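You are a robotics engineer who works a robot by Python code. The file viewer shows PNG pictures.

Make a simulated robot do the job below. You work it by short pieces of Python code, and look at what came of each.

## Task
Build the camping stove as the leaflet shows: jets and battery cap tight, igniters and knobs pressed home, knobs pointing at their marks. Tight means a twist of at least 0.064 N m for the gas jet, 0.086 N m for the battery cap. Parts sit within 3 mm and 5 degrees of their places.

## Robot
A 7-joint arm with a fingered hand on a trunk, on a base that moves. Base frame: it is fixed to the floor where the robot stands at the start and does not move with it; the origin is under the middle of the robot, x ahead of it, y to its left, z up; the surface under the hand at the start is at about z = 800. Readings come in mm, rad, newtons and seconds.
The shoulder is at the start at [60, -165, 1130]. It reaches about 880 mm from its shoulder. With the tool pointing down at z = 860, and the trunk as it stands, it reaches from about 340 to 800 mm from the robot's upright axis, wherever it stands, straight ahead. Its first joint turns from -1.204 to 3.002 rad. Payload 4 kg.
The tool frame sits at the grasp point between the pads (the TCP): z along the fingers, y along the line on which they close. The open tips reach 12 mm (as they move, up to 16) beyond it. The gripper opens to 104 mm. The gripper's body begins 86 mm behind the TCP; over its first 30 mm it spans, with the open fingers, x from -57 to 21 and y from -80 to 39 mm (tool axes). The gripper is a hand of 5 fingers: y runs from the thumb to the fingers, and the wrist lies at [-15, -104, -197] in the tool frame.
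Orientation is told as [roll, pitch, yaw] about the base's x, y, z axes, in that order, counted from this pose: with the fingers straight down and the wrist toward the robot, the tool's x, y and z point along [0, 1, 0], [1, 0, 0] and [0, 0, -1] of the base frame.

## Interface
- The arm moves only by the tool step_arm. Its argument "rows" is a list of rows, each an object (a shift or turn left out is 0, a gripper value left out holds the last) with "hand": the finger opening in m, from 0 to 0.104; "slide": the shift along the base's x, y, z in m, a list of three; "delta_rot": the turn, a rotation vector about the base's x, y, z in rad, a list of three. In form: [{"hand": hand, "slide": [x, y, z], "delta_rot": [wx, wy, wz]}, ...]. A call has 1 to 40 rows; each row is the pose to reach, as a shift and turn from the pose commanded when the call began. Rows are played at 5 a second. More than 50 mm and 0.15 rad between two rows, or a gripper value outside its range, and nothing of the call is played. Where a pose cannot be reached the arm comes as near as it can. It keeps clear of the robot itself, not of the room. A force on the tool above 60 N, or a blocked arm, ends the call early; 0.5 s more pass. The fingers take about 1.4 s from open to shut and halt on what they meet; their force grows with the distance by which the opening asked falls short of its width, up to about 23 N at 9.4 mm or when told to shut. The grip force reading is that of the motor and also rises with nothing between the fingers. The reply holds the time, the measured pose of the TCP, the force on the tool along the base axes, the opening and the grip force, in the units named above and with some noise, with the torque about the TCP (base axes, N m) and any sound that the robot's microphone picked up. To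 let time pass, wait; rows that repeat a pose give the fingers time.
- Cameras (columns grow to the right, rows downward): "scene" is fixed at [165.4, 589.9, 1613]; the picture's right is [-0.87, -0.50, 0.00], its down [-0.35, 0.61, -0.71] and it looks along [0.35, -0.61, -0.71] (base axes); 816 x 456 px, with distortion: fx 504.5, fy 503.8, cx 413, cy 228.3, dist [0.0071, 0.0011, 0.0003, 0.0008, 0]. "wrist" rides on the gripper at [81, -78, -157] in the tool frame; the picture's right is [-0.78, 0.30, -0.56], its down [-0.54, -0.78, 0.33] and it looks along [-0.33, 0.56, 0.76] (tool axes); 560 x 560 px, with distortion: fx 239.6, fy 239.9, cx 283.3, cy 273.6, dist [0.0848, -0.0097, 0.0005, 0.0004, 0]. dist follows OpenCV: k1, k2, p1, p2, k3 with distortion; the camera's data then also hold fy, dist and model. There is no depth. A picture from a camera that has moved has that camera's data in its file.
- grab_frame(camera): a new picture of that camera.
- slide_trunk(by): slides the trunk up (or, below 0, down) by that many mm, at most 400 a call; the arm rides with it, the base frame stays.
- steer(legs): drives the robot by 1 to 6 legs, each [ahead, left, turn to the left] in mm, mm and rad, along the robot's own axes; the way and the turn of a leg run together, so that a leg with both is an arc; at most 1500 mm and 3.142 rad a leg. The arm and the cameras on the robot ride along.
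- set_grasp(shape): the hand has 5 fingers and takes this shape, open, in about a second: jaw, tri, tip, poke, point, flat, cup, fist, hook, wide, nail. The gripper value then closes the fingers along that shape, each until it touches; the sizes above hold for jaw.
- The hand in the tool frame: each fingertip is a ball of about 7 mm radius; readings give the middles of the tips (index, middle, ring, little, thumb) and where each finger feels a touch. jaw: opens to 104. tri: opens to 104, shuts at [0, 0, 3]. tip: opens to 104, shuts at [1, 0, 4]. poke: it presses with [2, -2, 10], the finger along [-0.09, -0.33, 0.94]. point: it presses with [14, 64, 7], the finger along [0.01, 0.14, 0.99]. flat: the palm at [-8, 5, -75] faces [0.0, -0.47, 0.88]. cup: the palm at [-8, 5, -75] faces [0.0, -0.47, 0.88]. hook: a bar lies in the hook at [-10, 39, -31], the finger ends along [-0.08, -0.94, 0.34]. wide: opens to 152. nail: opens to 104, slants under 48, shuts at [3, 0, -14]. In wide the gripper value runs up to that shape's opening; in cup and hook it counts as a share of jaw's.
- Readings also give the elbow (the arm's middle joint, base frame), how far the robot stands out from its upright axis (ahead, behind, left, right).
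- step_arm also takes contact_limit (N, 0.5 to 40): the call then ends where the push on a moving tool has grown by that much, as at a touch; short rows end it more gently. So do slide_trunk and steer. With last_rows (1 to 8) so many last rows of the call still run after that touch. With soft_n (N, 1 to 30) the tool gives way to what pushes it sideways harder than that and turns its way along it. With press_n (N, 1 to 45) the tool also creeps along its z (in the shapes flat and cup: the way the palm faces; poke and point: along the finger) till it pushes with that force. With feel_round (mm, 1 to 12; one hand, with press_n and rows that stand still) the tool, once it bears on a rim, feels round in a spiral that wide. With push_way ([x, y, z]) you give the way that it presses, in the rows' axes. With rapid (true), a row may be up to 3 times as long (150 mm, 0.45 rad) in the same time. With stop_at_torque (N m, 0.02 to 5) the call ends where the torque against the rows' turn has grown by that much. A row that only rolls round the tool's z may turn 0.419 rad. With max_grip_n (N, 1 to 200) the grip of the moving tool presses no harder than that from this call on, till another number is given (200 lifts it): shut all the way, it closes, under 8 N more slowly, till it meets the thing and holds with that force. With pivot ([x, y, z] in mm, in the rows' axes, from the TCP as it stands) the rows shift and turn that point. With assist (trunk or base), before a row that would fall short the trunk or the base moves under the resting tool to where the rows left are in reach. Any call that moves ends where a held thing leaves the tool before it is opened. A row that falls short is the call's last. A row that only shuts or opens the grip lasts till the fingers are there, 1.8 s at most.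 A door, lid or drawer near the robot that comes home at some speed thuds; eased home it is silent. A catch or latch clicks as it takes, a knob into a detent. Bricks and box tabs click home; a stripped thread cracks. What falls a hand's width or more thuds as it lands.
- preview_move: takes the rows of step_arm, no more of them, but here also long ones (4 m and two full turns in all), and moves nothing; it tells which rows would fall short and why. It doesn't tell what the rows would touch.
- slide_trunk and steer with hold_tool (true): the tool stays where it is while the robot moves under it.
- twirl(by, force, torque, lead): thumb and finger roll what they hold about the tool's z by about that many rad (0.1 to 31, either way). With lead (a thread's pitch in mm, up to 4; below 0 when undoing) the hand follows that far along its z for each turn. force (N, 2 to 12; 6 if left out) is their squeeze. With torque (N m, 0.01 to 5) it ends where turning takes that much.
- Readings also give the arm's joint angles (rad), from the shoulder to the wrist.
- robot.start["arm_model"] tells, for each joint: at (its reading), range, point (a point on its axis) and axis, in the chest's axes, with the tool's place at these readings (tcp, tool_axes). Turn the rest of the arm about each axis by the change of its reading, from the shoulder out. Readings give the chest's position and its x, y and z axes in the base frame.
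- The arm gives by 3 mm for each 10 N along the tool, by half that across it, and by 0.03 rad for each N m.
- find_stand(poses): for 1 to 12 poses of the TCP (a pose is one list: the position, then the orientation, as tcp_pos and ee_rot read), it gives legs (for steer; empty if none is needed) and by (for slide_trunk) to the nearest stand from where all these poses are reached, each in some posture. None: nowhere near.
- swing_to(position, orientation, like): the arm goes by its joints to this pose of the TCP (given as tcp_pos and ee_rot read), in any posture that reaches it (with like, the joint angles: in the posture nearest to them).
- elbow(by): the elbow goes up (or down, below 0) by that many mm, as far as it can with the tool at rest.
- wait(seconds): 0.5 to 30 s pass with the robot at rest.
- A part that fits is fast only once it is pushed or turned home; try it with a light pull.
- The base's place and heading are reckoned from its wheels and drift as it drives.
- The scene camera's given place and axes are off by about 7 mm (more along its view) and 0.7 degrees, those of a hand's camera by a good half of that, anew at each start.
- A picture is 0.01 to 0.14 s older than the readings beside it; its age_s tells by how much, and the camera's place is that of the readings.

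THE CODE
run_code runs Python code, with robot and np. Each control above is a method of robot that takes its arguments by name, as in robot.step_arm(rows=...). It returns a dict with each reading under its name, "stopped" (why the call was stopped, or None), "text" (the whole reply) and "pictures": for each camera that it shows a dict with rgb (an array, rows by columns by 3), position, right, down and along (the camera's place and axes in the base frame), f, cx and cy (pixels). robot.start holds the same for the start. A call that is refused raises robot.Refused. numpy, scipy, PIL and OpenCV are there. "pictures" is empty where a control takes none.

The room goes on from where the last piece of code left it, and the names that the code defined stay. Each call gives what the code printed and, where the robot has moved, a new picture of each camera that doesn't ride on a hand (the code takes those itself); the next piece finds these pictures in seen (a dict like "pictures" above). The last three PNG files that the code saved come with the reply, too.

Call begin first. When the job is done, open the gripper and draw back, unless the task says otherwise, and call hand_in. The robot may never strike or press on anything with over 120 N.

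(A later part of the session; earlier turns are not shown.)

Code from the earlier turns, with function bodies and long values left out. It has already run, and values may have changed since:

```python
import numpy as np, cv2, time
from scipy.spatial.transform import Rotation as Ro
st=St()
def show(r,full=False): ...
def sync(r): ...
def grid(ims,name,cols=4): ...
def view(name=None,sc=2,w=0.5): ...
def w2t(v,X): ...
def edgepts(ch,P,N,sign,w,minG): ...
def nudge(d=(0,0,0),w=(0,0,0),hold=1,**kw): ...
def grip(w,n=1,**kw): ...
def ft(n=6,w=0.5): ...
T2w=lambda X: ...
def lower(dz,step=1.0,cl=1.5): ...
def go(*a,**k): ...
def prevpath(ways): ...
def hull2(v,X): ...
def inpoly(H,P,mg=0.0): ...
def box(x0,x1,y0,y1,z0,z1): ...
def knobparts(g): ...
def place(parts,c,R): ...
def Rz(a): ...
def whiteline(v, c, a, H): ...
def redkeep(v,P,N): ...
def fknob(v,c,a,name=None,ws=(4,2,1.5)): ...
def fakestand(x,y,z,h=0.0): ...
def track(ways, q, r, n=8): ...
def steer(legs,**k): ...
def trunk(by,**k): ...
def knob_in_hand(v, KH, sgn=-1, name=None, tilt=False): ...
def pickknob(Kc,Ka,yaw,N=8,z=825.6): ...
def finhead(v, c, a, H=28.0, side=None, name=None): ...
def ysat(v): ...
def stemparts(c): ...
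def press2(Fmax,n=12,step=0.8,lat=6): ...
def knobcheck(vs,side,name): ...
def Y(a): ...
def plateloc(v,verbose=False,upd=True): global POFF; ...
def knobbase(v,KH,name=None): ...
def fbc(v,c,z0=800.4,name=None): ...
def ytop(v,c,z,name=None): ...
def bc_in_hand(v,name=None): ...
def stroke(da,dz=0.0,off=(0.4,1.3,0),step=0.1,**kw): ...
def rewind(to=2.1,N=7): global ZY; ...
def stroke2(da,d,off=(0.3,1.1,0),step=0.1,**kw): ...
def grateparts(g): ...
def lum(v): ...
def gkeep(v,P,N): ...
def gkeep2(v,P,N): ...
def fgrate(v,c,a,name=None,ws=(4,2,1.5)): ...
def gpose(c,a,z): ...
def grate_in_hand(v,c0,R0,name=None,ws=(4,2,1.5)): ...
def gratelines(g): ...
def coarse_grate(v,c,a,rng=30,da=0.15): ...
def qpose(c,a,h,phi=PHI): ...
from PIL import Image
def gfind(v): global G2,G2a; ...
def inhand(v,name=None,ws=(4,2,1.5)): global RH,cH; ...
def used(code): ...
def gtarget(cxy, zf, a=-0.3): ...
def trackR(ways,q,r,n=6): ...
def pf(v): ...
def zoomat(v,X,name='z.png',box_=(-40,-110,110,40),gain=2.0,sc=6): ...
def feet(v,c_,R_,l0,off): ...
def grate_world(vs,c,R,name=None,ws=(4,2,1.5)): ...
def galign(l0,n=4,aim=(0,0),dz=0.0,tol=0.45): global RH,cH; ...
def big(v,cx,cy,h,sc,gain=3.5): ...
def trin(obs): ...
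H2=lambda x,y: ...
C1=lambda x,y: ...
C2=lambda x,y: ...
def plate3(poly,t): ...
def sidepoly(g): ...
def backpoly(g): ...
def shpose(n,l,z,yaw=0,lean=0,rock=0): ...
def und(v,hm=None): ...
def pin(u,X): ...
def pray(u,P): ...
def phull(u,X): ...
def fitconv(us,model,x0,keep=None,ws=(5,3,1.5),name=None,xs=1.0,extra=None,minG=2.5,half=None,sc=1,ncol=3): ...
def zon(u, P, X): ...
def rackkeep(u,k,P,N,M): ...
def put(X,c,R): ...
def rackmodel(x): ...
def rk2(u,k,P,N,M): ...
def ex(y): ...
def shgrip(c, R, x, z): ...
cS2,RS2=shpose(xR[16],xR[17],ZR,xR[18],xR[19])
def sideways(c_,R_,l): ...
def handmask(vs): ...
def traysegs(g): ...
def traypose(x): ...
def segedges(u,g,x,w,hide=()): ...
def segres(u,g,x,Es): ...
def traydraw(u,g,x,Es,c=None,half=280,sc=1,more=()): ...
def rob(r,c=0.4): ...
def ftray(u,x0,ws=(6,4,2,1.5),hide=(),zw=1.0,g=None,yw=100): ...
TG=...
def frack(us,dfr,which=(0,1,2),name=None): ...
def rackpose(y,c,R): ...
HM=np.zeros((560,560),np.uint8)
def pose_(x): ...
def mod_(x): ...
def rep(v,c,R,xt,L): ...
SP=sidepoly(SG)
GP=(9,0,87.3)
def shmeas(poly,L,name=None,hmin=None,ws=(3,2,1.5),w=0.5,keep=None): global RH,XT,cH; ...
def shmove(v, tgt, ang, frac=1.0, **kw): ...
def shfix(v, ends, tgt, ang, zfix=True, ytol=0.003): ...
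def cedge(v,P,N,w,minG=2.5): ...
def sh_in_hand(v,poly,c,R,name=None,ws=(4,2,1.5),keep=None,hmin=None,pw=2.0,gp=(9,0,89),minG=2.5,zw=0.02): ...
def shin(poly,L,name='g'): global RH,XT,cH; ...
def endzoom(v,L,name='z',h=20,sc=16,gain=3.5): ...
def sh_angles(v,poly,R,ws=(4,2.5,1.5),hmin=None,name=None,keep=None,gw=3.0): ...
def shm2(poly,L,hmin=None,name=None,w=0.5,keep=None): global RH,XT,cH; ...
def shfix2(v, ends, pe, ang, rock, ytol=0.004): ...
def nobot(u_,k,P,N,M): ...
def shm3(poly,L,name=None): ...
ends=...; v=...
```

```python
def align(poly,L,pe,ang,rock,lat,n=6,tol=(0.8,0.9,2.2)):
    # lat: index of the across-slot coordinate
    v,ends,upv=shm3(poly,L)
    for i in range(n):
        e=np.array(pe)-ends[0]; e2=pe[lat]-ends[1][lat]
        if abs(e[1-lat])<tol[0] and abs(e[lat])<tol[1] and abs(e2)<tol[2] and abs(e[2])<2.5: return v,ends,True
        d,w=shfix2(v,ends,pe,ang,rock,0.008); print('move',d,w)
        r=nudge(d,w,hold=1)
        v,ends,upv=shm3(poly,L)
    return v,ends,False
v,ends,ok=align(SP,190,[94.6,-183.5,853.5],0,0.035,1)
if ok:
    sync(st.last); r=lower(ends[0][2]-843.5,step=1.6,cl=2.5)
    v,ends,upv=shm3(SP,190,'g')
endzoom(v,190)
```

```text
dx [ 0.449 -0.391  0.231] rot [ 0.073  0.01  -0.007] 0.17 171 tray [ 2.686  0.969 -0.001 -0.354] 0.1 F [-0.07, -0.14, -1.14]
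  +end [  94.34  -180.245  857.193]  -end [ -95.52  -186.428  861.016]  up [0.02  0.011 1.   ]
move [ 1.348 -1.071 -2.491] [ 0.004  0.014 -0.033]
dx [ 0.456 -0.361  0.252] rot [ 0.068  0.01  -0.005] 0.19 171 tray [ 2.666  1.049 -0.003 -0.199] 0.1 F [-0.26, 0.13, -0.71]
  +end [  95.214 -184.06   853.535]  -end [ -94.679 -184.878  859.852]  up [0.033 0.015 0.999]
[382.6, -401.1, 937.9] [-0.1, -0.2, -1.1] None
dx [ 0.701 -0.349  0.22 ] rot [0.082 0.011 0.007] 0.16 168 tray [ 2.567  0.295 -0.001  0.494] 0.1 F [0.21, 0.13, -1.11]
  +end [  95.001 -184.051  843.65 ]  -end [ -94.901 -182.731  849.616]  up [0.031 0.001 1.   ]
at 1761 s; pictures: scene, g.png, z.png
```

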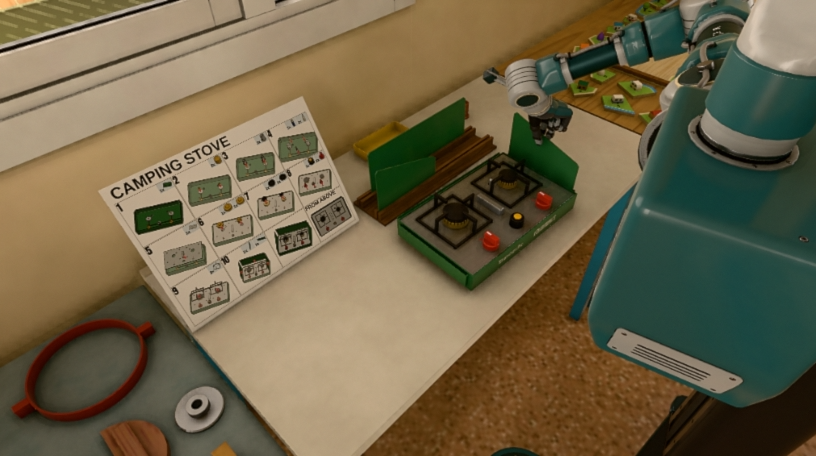

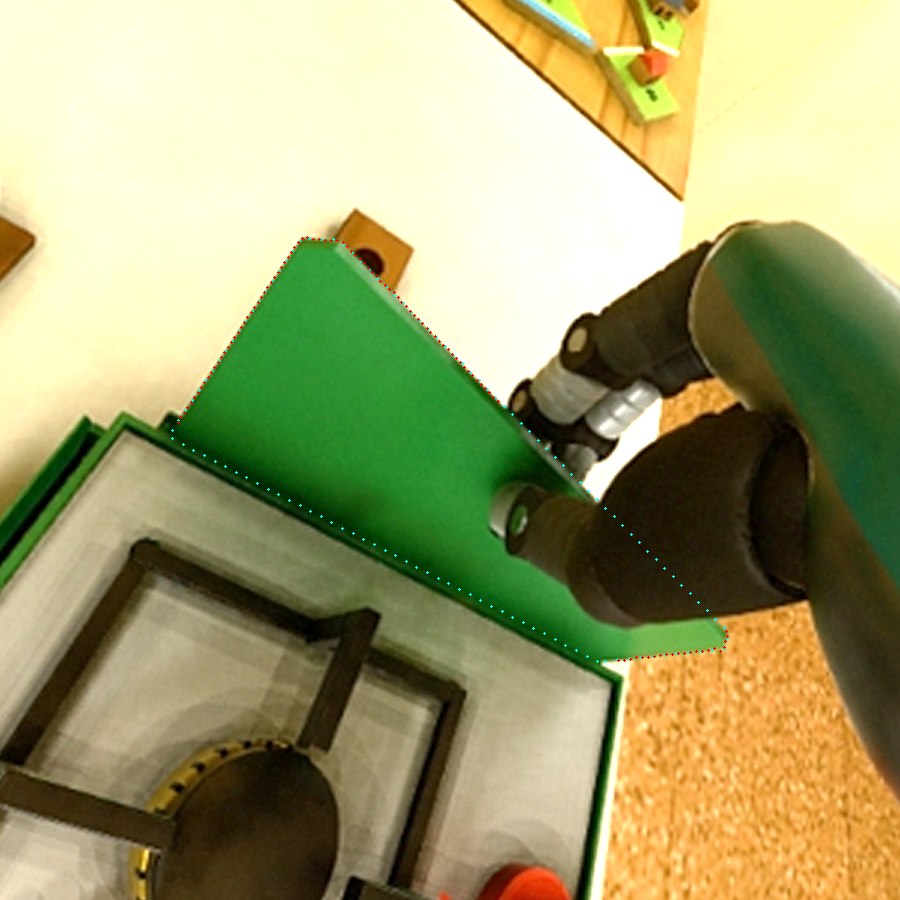

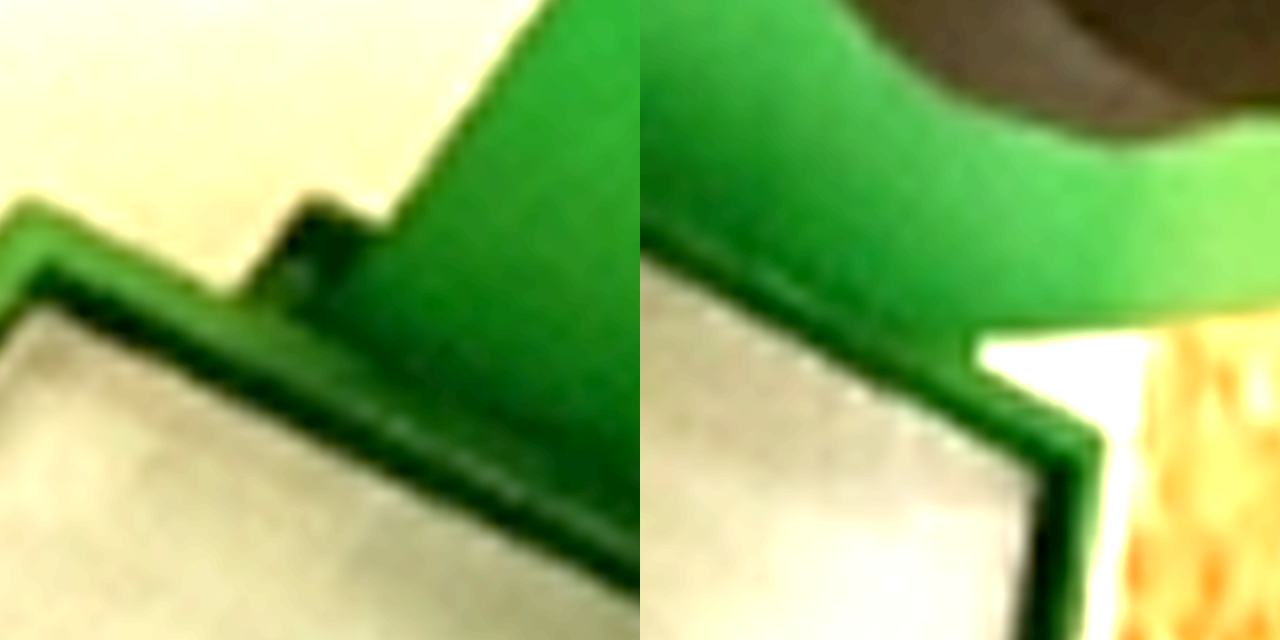

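```python
d,w=shfix2(v,ends,[95.1,-183.3,842],0,0.0,0.008); print(d,w)
sync(st.last)
r=go(st.p+d,Ro.from_rotvec(w).as_matrix()@st.R,step=1.0,rstep=0.008,contact_limit=2.5)
v,ends,upv=shm3(SP,190)
if not r['stopped']:
    r=lower(12,step=1.6,cl=2.5)
    v,ends,upv=shm3(SP,190,'g')
```

```text
[-2.459  1.551 -4.234] [-0.009 -0.03   0.   ]
t=1762.6 pos=[379.5, -398.5, 933.8] rot=[-0.017, -0.084, -1.873] F=[0.2, -0.1, -2.1] T=[0.0, 0.0, -0.01] w=0.5 gf=9.3 stop=None touch: [[9.0, 0.9, 2.3], [-8.6, 0.7, 2.7], -, -, [0.5, -2.6, 3.1]] | joints allow a turn about the tool's z of: [1.047, -1.745]
dx [ 0.561 -0.407  0.262] rot [0.069 0.01  0.005] 0.2 164 tray [ 2.315  0.749 -0.003  0.158] 0.1 F [0.17, 0.39, -0.76]
  +end [  94.703 -184.628  841.829]  -end [ -95.292 -183.7    843.007]  up [0.006 0.015 1.   ]
[379.2, -398.8, 921.2] [-0.2, 0.5, -1.1] None
dx [ 0.593 -0.189  0.123] rot [0.048 0.013 0.016] 0.11 157 tray [ 1.513  0.307 -0.004 -0.209] 0.1 F [0.73, 0.19, -1.07]
  +end [  94.371 -187.203  830.21 ]  -end [ -95.603 -184.13   830.832]  up [0.004 0.035 0.999]
at 1766 s; pictures: scene, g.png
```

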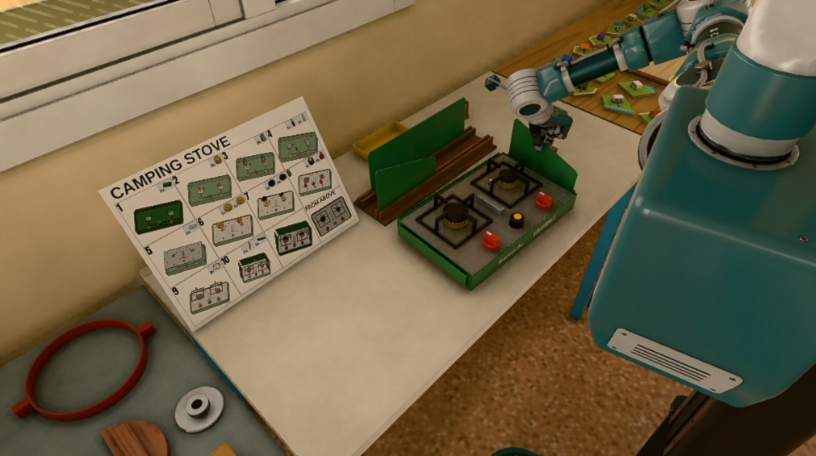

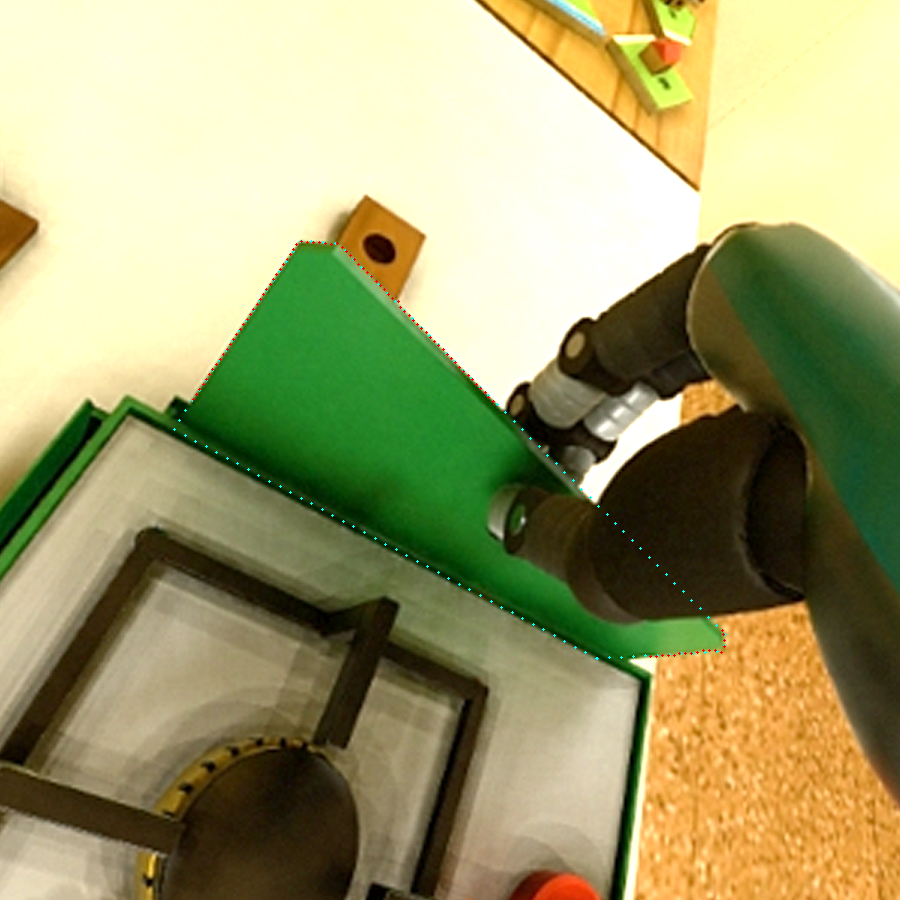

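```python
r=lower(16,step=1.2,cl=2.2)
F_,T_,_=ft(2); print(F_,T_)
v,ends,upv=shm3(SP,190,'g'); print(v['p'])
```

```text
t=1768.2 pos=[380.7, -398.4, 912.3] rot=[-0.017, -0.084, -1.874] F=[-0.6, -0.2, -0.5] T=[0.02, -0.02, 0.01] w=0.0 gf=9.0 stop=stopped in row 10: the force on the tool changed by as much as was asked; the commanded pose now lies on the row's line, as far along as the tool got touch: [[9.2, 1.8, 4.3], [-7.5, 1.1, 3.0], -, -, [-0.2, -2.2, 3.8]] | joints allow a turn about the tool's z of: [1.047, -1.745] | stopped in row 10: the force on the tool changed by as much as was asked; the commanded pose now lies on the row's line, as far along as the tool got
[380.7, -398.4, 912.3] [-0.6, -0.2, -0.5] stopped in row 10: the force on the tool changed by as much as was asked; the commanded pose now lies on the row's line, as far along as the tool got
[-0.25 -0.9   0.1 ] [ 0.    -0.01   0.025]
dx [ 0.528 -0.07   0.057] rot [0.047 0.018 0.019] 0.08 154 tray [ 2.602  0.815 -0.003  0.364] 0.11 F [-0.31, 0.37, -0.12]
  +end [  95.676 -187.935  821.86 ]  -end [ -94.29  -184.37   821.417]  up [-0.002  0.037  0.999]
[ 380.656 -399.067  913.049]
at 1770 s; pictures: scene, g.png
```

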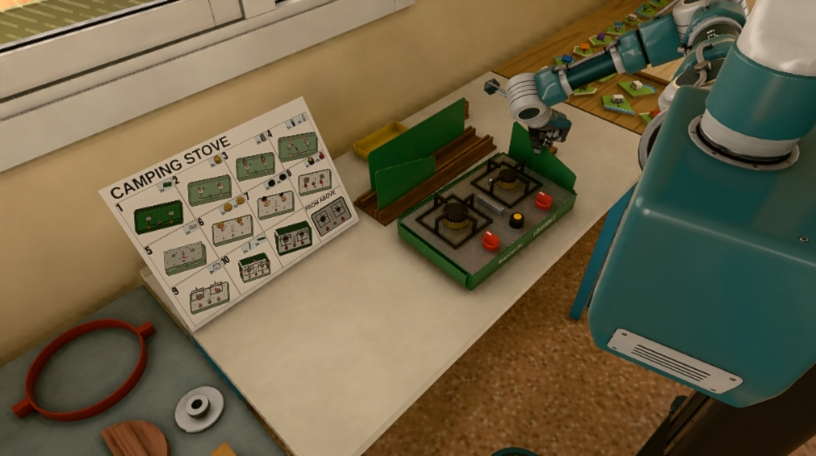

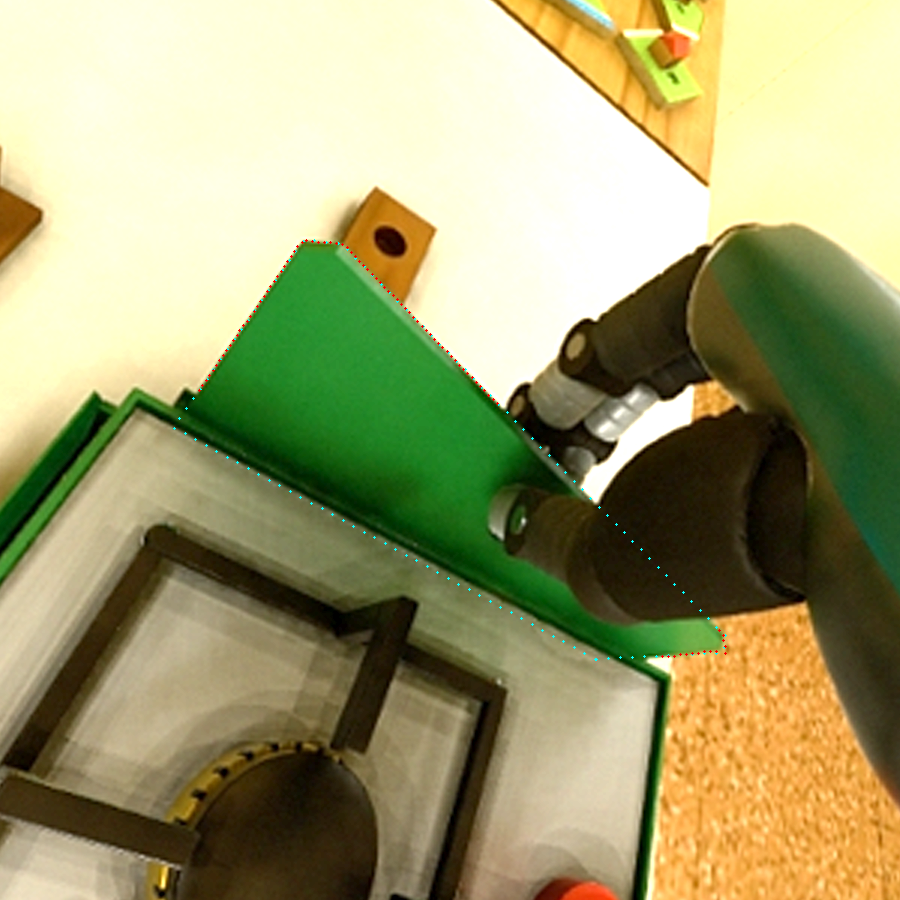

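```python
r=press2(2.5,n=4,step=0.6)
grip(20,3)
sync(st.last)
r=go(st.p+[0,0,30],step=4,contact_limit=2.5)
r=go(st.p+[0,0,50],step=10)
v=view('w')
```

```text
[382.1, -397.6, 911.7] -1.874 [0.31, -0.32, 1.63] 0.0 []
[382.0, -397.6, 911.7] -1.874 [0.18, 0.22, 1.89] 0.0 []
[382.2, -397.9, 911.3] -1.874 [-0.32, -0.29, 3.71] 0.0 []
t=1774.7 pos=[381.7, -398.0, 912.2] rot=[-0.017, -0.084, -1.874] F=[0.2, 0.2, 0.1] T=[-0.02, 0.02, 0.02] w=20.2 gf=0.1 stop=None mean force: [-0.11, -0.12, 0.17] | joints allow a turn about the tool's z of: [1.047, -1.745]
t=1776.6 pos=[380.1, -398.1, 941.2] rot=[-0.017, -0.084, -1.874] F=[-0.2, 0.0, 0.2] T=[0.02, 0.0, -0.02] w=20.2 gf=0.1 stop=None joints allow a turn about the tool's z of: [1.047, -1.745]
t=1778.0 pos=[380.5, -396.7, 991.8] rot=[-0.017, -0.084, -1.874] F=[-0.3, -0.1, 0.0] T=[0.0, 0.02, 0.01] w=20.2 gf=0.0 stop=None joints allow a turn about the tool's z of: [1.047, -1.571]
at 1779 s; pictures: scene, w.png
```

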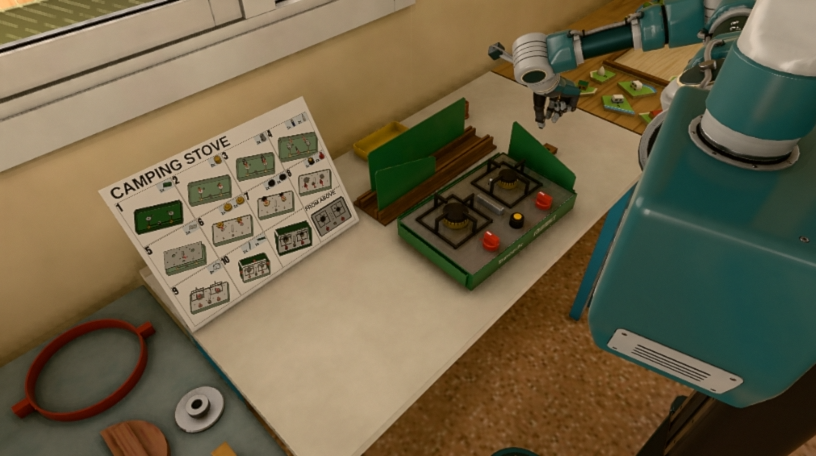

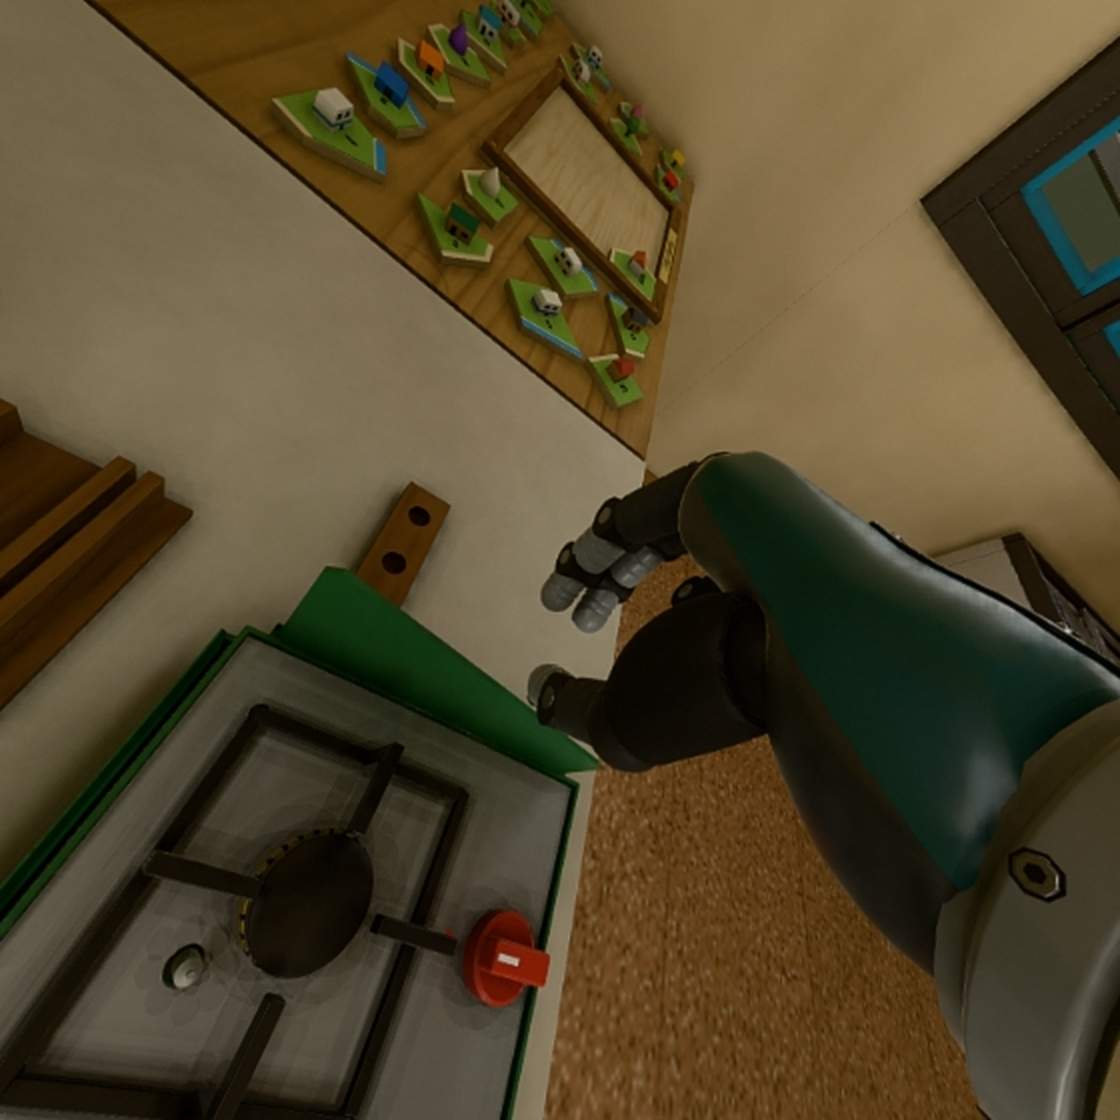

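```python
vR=v
go(T2w([0,-180,1040]),Y(-1.0),step=20); r=go([470,-400,1040],Y(-0.3),step=25)
r=steer([[70,330,0]])
print(r['joint angles'],r['chest position'])
prevpath(sideways(cS2,RS2,182))
```

```text
t=1781.1 pos=[390.0, -400.7, 1039.2] rot=[0.006, -0.003, -1.003] F=[-0.6, 0.7, 0.1] T=[0.0, 0.01, -0.04] w=20.2 gf=0.0 stop=None joints allow a turn about the tool's z of: [2.094, -0.524]
t=1782.8 pos=[468.9, -401.5, 1037.3] rot=[0.007, -0.007, -0.301] F=[-0.2, -0.2, -0.6] T=[0.0, 0.0, 0.02] w=20.2 gf=0.0 stop=None joints allow a turn about the tool's z of: [2.967, -2.793]
t=1785.4 pos=[536.2, -73.8, 1038.4] rot=[0.004, -0.003, -0.303] F=[-0.3, 0.2, -0.4] T=[-0.02, 0.02, 0.01] w=20.2 gf=0.1 stop=None 
[120.3, 492.5, -0.001]
[0.972, 1.81, -1.302, 1.726, 1.428, -0.613, 0.368] [121.1, 487.3, 1301.2]
every row is in reach
at 1786 s; pictures: scene
```

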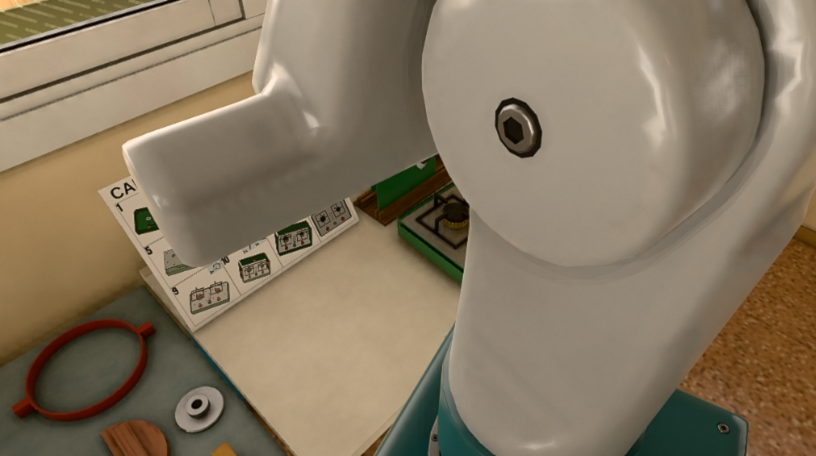

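```python
HMsh=HM.copy()
HMopen=np.zeros((560,560),np.uint8)
cv2.fillPoly(HMopen,[np.array([(533,590),(590,490),(690,445),(765,440),(880,510),(1119,640),(1119,1119),(965,1119),(925,985),(830,895),(760,750),(630,788),(585,755),(530,735),(512,690),(525,640)])//2],1)
go(T2w([20,150,1010]),Y(-1.0),step=20); go(T2w([-14,100,990]),Y(-1.87),step=20)
d3=view('d3'); print(d3['r']['joint angles'],d3['r']['elbow'])
u=und(d3,HMopen); xt,Es,m,n=ftray(u,[2,0,0,0],(10,7,4,2,1.5),zw=2); print(xt,m,n); ims=[traydraw(u,TG,xt,Es)]
go(T2w([-14,183,950]),Y(-1.87),step=15)
d4=view('d4'); print(d4['r']['joint angles'],d4['r']['elbow'])
u=und(d4,HMopen); xt2,Es,m,n=ftray(u,xt,(4,2,1.5),zw=2); print(xt2,m,n); ims.append(traydraw(u,TG,xt2,Es)); grid(ims,'z',2)
```

```text
t=1787.6 pos=[508.8, -90.1, 1010.8] rot=[-0.005, -0.002, -1.003] F=[0.7, -0.1, 0.1] T=[0.01, 0.02, 0.02] w=20.2 gf=0.0 stop=None joints allow a turn about the tool's z of: [2.269, -0.524]
t=1790.4 pos=[459.8, -128.6, 990.8] rot=[0.0, -0.002, -1.868] F=[0.5, 0.3, -0.1] T=[-0.02, 0.02, 0.02] w=20.2 gf=0.0 stop=None joints allow a turn about the tool's z of: [1.571, -1.222]
[0.932, 1.642, -1.306, 1.684, 0.962, -1.466, 2.066] [178.0, -11.8, 1306.5]
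[ 0.016 -0.365 -0.002  0.233] 0.18658886366526148 777
t=1792.6 pos=[485.5, -50.9, 951.4] rot=[0.0, -0.003, -1.868] F=[0.0, -0.4, 0.0] T=[-0.02, 0.02, -0.02] w=20.2 gf=0.1 stop=None joints allow a turn about the tool's z of: [1.222, -1.571]
[0.888, 1.501, -1.314, 1.789, 0.906, -1.573, 2.285] [215.4, -13.7, 1279.8]
[ 0.172 -2.207 -0.002  0.188] 0.13821024719715863 547
at 1793 s; pictures: scene, d3.png, d4.png, z.png
```

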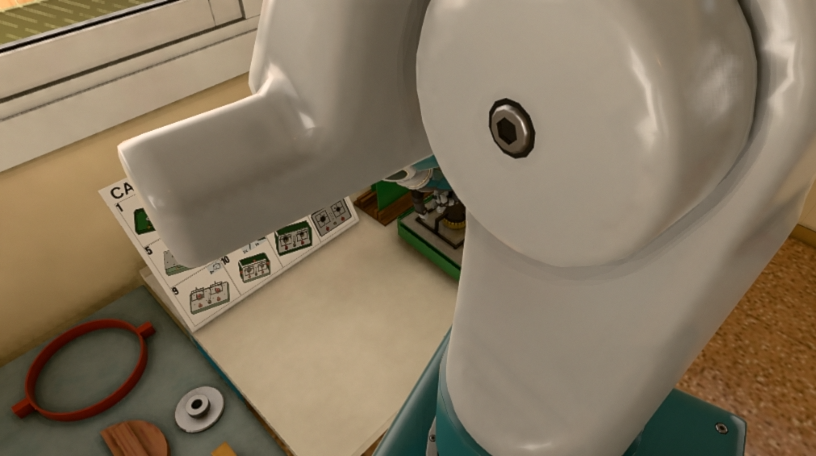

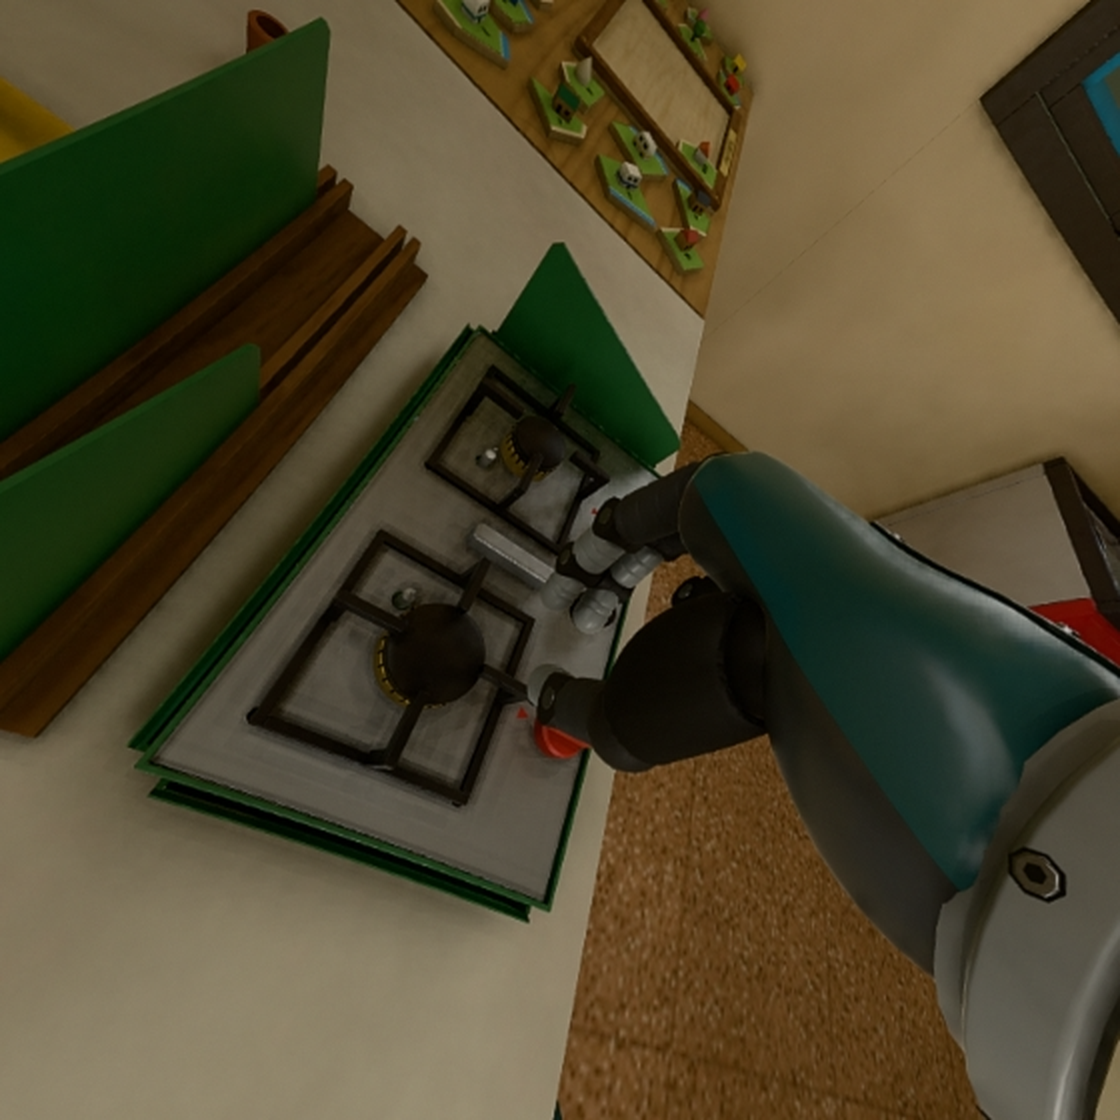

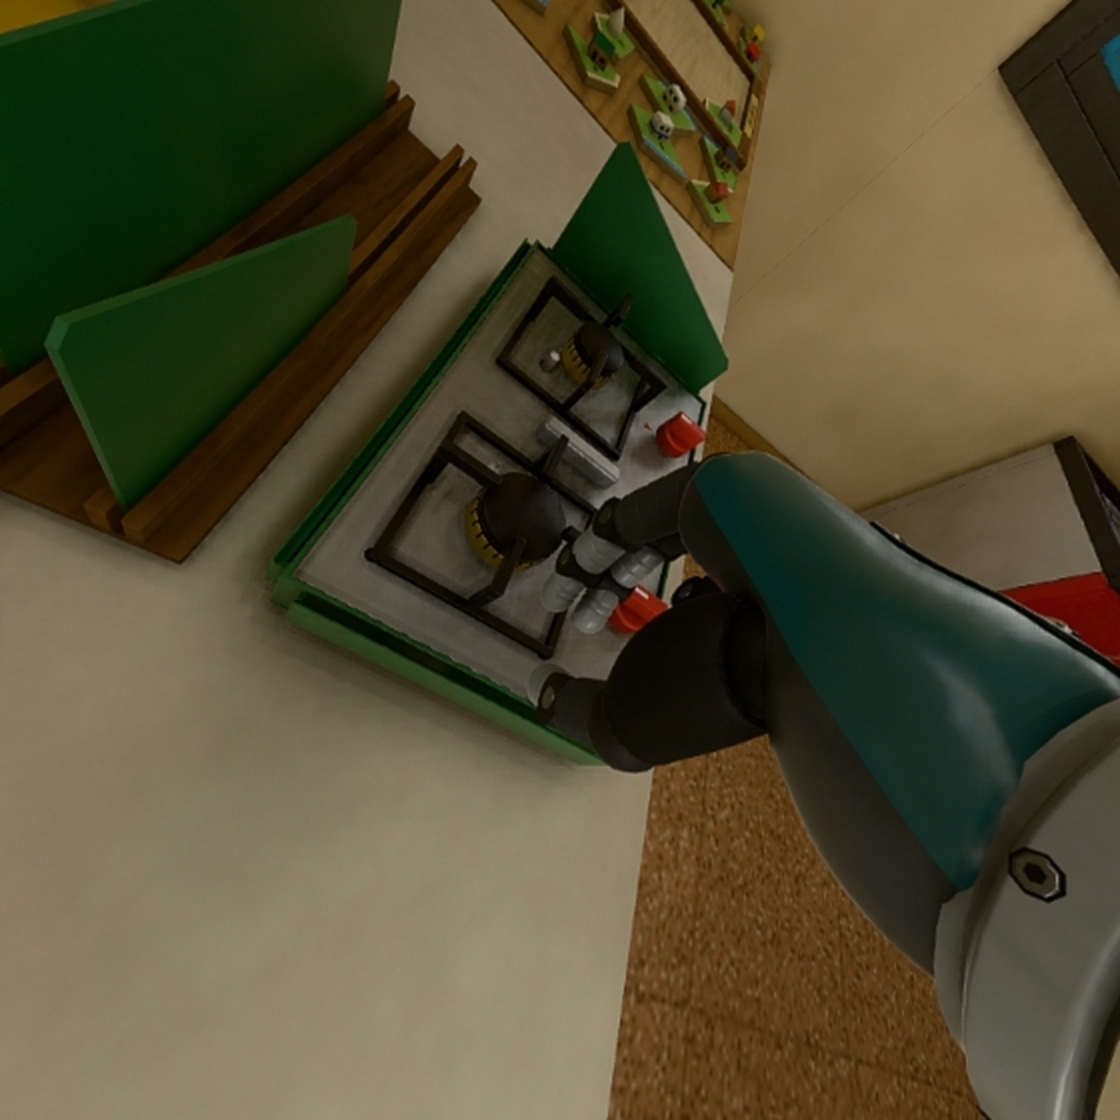

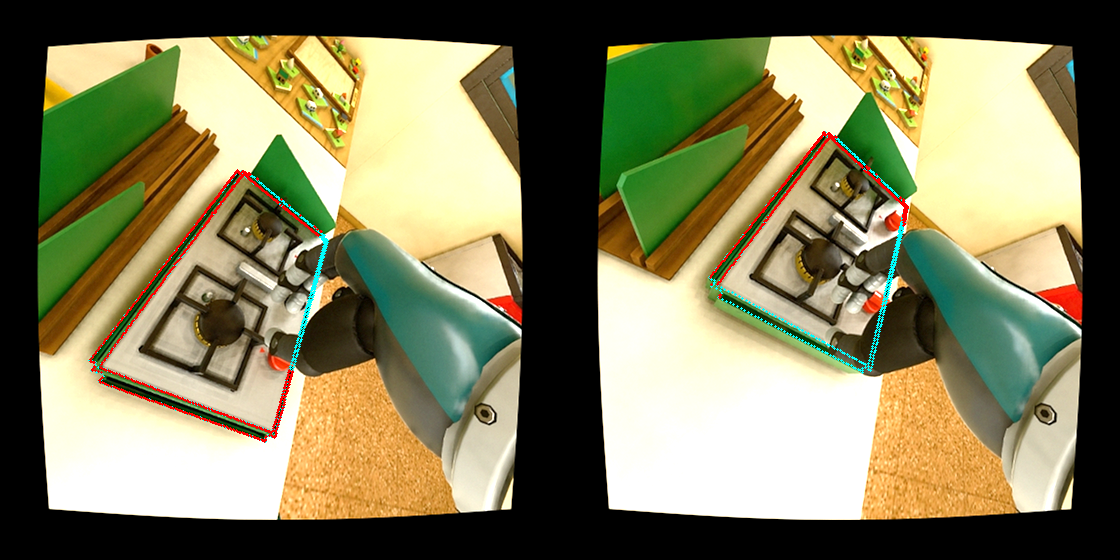

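```python
_ts0=traysegs
LO=[186.6,850.0]
def traysegs(g):
    S=_ts0(g); return S+[(np.array([-g[8],LO[0],LO[1]]),np.array([g[8],LO[0],LO[1]]),np.array([0,1.,0]),'o')]
def segedges(u,g,x,w,hide=()):
    c,R=traypose(x); out=[]
    Hs=[h for h in(phull(u,X) for X in hide) if h is not None]
    for i,(a,b,o_,k) in enumerate(traysegs(g)):
        if i in SKIP: continue
        a,b,o_=R@a+c,R@b+c,R@o_; L=np.linalg.norm(b-a)
        X=a+(b-a)*np.linspace(1.0/L,1-1.0/L,max(4,int(L/2.0)))[:,None]
        side=((u['position']-X)@o_)/(u['position'][2]-X[:,2])
        vis={'p':side<0.45,'s':side<0.05,'e':side<0.15,'o':side>0.15}[k]
        X=X[vis&((X-u['position'])@u['along']>40)&(np.linalg.norm(X-u['position'],axis=1)<DMAX)]
        if len(X)==0: continue
        P=pin(u,X); T_=pin(u,X+(b-a)/L)-P; N=np.c_[T_[:,1],-T_[:,0]]; N/=np.linalg.norm(N,axis=1)[:,None]; N*=np.sign(((pin(u,X+o_)-P)*N).sum(1))[:,None]
        m=(P.min(1)>6)&(P.max(1)<553); P,N=P[m],N[m]; Q=np.round(P).astype(int); m=u['ok'][Q[:,1],Q[:,0]]
        for h in Hs:
            if len(P): m&=inpoly(h,P)>(2.5 if k!='o' else 1.5)
        if not m.any(): continue
        if 'rb' not in u: im=np.sqrt(u['rgb'].astype(float)+2)*16; u['rb']=(im[...,0]+im[...,2])/2
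        E=edgepts(u['rb'],P[m],N[m],-1 if k=='p' else 1,w,4)
        if len(E): out.append((i,E))
    return out
DMAX=420; SKIP=[20]
u=und(d4,HMopen); xt2,Es,m,n=ftray(u,xt,(3,2,1.5),zw=2); print(xt2,m,n,[(i,len(e)) for i,e in Es])
SKIP=[]
Es=segedges(u,TG,xt2,2.5); E=[e for i,e in Es if i==20][0]
ct,Rt_=traypose(xt2); D=pray(u,E); Xo=(u['position']+D*((850+xt2[3]-u['position'][2])/D[:,2])[:,None]-ct)@Rt_; print(np.polyfit(Xo[:,0],Xo[:,1],1),np.std(Xo[:,1]),len(Xo))
LO[0]=float(np.median(Xo[:,1]))
Image.fromarray(traydraw(u,TG,xt2,Es,pin(u,T2w([20,183,850]))[0],70,7)).save('z.png')
# the right shield as it stands
def stand_model(poly,l,ang):
    def f(x,xt): 
        ct,Rt_=traypose(xt); return put(poly,ct+Rt_@(np.array(l)+x[:3]),Rt_@Rz(ang+x[3])@Ro.from_rotvec([x[4],x[5],0]).as_matrix())
    return f
```

```text
[ 0.6   -0.942 -0.002 -0.053] 0.1016433893860644 318 [(1, 125), (3, 64), (4, 124), (14, 1), (19, 4)]
[  0.001 187.337] 0.1596844919492035 65
at 1793 s; pictures: z.png
```

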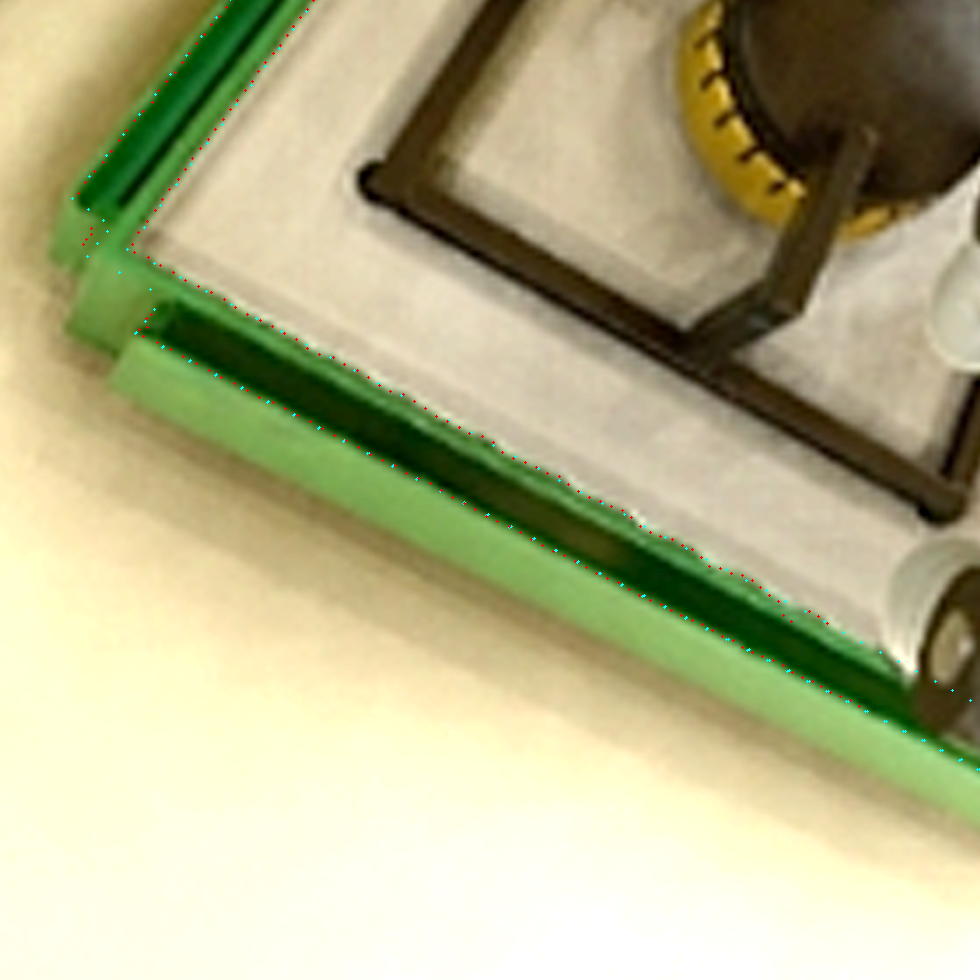

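```python
XT=xt2.copy(); HM=HMopen
dfr=np.array([-1.4,-4.3,1.0])
p,R=shgrip(cS2+dfr,RS2,9,89); up=R@np.array([0,0,-1.])
go(T2w([-14,170,1000]),step=20); go(T2w([90,110,1000]),Y(-0.9),step=25); go(p+up*70,R,step=20,hand=20)
v=view(); y,m,n=frack([und(v)],dfr,which=(1,2),name='z'); print(y,m,n,v['r']['joint angles'],v['r']['elbow'])
cw,Rw=rackpose(y,cS2,RS2); p,R=shgrip(cw,Rw,9,89)
r=go(p+up*36,R,step=8)
r=go(p+up*16,R,step=3,contact_limit=2.5)
v=view('w'); y,m,n=frack([und(v)],y[:2],which=(1,2),name='z'); print(y,m,n,v['r']['joint angles'],v['r']['mean force'])
```

```text
t=1794.1 pos=[480.6, -61.8, 1000.1] rot=[0.0, -0.002, -1.868] F=[0.9, -0.1, -0.7] T=[-0.05, 0.04, 0.02] w=20.2 gf=0.0 stop=None joints allow a turn about the tool's z of: [1.222, -1.396]
t=1797.1 pos=[562.8, -150.8, 999.6] rot=[-0.003, -0.004, -0.902] F=[-0.5, -0.2, 0.6] T=[0.01, 0.01, -0.01] w=20.2 gf=0.0 stop=None joints allow a turn about the tool's z of: [1.92, -0.524]
t=1799.5 pos=[628.9, -193.4, 970.9] rot=[0.002, 0.061, -0.254] F=[-0.7, 0.1, 0.1] T=[0.02, 0.01, 0.02] w=20.2 gf=0.0 stop=None joints allow a turn about the tool's z of: [1.745, -0.175]
[-1.987 -3.456 -0.004  2.993] 0.09622047393903799 119 [0.967, 1.26, -1.108, 0.723, 1.787, -0.813, -0.445] [284.5, 9.5, 1243.3]
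t=1801.7 pos=[628.0, -191.2, 939.1] rot=[0.002, 0.065, -0.252] F=[0.9, -0.1, 0.1] T=[-0.01, -0.01, -0.01] w=20.2 gf=0.1 stop=None joints allow a turn about the tool's z of: [1.571, -0.175]
t=1803.6 pos=[625.6, -191.6, 919.6] rot=[0.002, 0.06, -0.251] F=[0.5, 0.2, -0.1] T=[0.02, -0.02, 0.0] w=20.2 gf=0.1 stop=None joints allow a turn about the tool's z of: [1.571, -0.175]
[-2.064 -3.706 -0.003  2.654] 0.0846712845763733 127 [0.866, 1.183, -1.066, 0.623, 1.855, -0.744, -0.543] [0.1, -0.03, -0.57]
at 1804 s; pictures: scene, w.png, z.png
```

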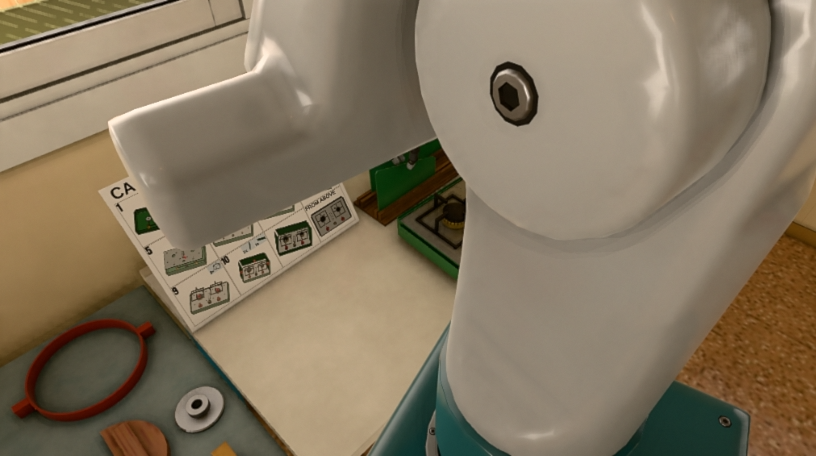

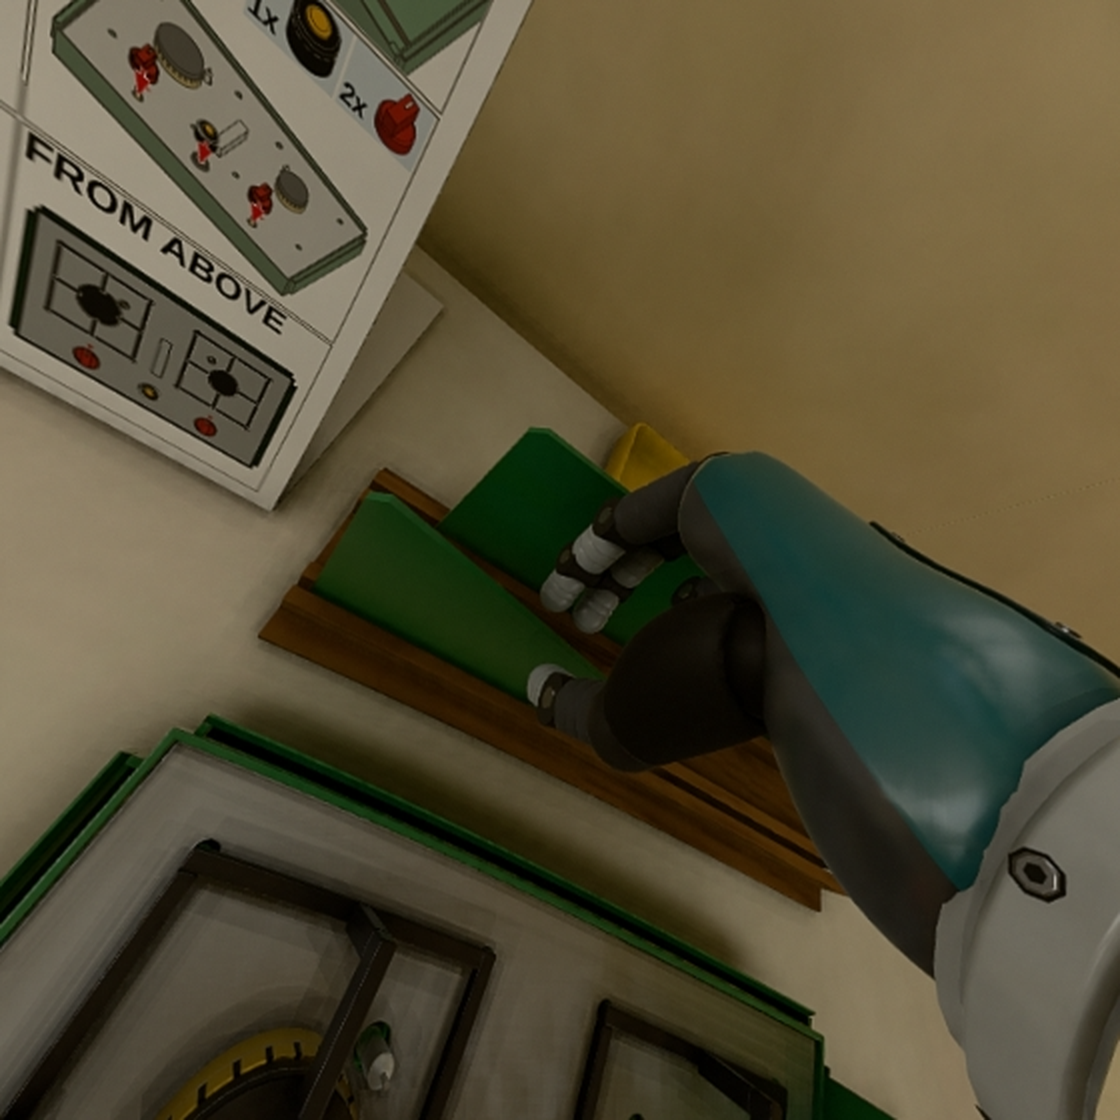

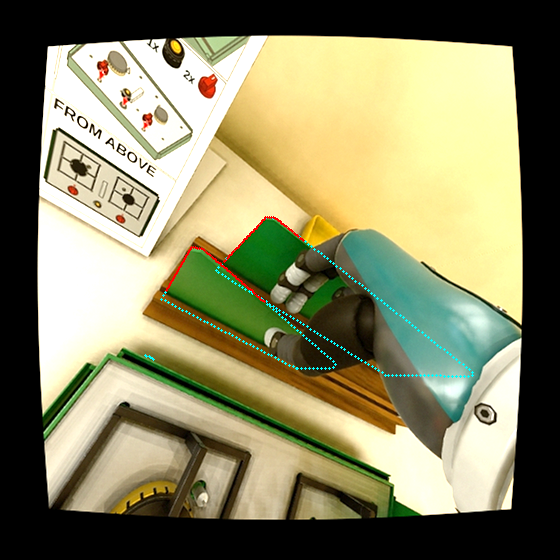

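```python
cw,Rw=rackpose(y,cS2,RS2); p,R=shgrip(cw,Rw,9,87.5)
r=go(p,R,step=2.5,contact_limit=2.5)
v=view(); y,m,n=frack([und(v)],y[:2],which=(1,2)); print(y,m,n,v['r']['mean force'])
cw,Rw=rackpose(y,cS2,RS2)
cH=np.array(w2t(v,cw)).reshape(3); RH=v['Rt'].T@Rw; g_=cH+RH@np.array([9,0,89]); print('grip point in tool',g_,Ro.from_matrix(RH@np.diag([1,-1,-1.])).as_rotvec())
if abs(g_[1]+0.6)>0.8: r=nudge(v['Rt'][:,1]*(g_[1]+0.6)); show(r)
r=grip(10,1)
r=grip(0,3,max_grip_n=9); print(r['fingertips'],r.get('touch'))
assert sum(t is not None for t in r['touch'])==3
sync(st.last); pg=st.p.copy(); HM=HMsh
r=go(pg+up*10,step=2,contact_limit=6)
v=view('w',w=1.0); print(v['r']['touch'],v['r']['mean force'])
cH=np.array([g_[0],-0.7,g_[2]])-RH@np.array(GP)
cH,RH,x,m,n=sh_in_hand(v,SP,cH,RH,'g',hmin=836,gp=GP); print(x,m,n,cH+RH@np.array(GP))
```

```text
t=1806.1 pos=[625.7, -192.0, 901.8] rot=[0.001, 0.062, -0.252] F=[0.6, -0.4, 0.3] T=[-0.02, 0.02, -0.01] w=20.2 gf=0.0 stop=None joints allow a turn about the tool's z of: [0.0, 0.0]
[-2.445 -3.029  0.007  2.45 ] 0.14663153077318825 133 [0.24, 0.43, -0.08]
grip point in tool [ 0.685 -3.153  4.23 ] [ 0.    -0.002 -0.009]
t=1807.2 pos=[622.0, -192.9, 901.9] rot=[0.002, 0.062, -0.253] F=[-0.8, 0.0, -0.9] T=[0.01, 0.01, -0.03] w=20.2 gf=0.1 stop=None joints allow a turn about the tool's z of: [0.175, 0.0]
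t=1808.1 pos=[623.3, -191.0, 901.2] rot=[0.002, 0.062, -0.253] F=[0.7, -0.2, 0.6] T=[0.0, 0.0, 0.0] w=11.6 gf=0.0 stop=None mean force: [0.15, -0.23, -0.35] | joints allow a turn about the tool's z of: [0.175, 0.0]
t=1809.9 pos=[623.5, -191.1, 901.4] rot=[0.002, 0.062, -0.253] F=[0.1, -0.8, 1.0] T=[0.03, -0.01, -0.05] w=0.3 gf=8.7 stop=None mean force: [-0.09, 0.05, 0.25] | touch: [[9.2, -0.6, 5.3], [-9.2, -1.0, 3.7], -, -, [-0.3, -4.5, 1.9]] | joints allow a turn about the tool's z of: [0.175, 0.0]
[[8.9, 3.7, 4.1], [-8.8, 5.0, 2.2], [-25.0, -7.7, -58.8], [-37.1, -7.9, -64.1], [0.2, -8.9, 3.0]] [[9.2, -0.6, 5.3], [-9.2, -1.0, 3.7], None, None, [-0.3, -4.5, 1.9]]
t=1811.3 pos=[622.3, -190.0, 911.3] rot=[0.002, 0.062, -0.253] F=[0.0, 0.6, -1.6] T=[0.0, -0.02, -0.05] w=0.3 gf=9.2 stop=None touch: [[9.3, -0.7, 4.8], [-8.4, -0.6, 2.8], -, -, [-0.9, -3.5, 3.0]] | joints allow a turn about the tool's z of: [0.175, -0.175]
[[8.9, -0.9, 4.8], [-9.2, -1.2, 3.4], None, None, [0.5, -4.0, 3.3]] [0.15, -0.16, -0.84]
[ 0.587 -0.518  1.698  0.053 -0.023 -0.022] 0.12173499783660446 161 [ 1.272 -1.218  5.928]
at 1812 s; pictures: scene, w.png, g.png
```

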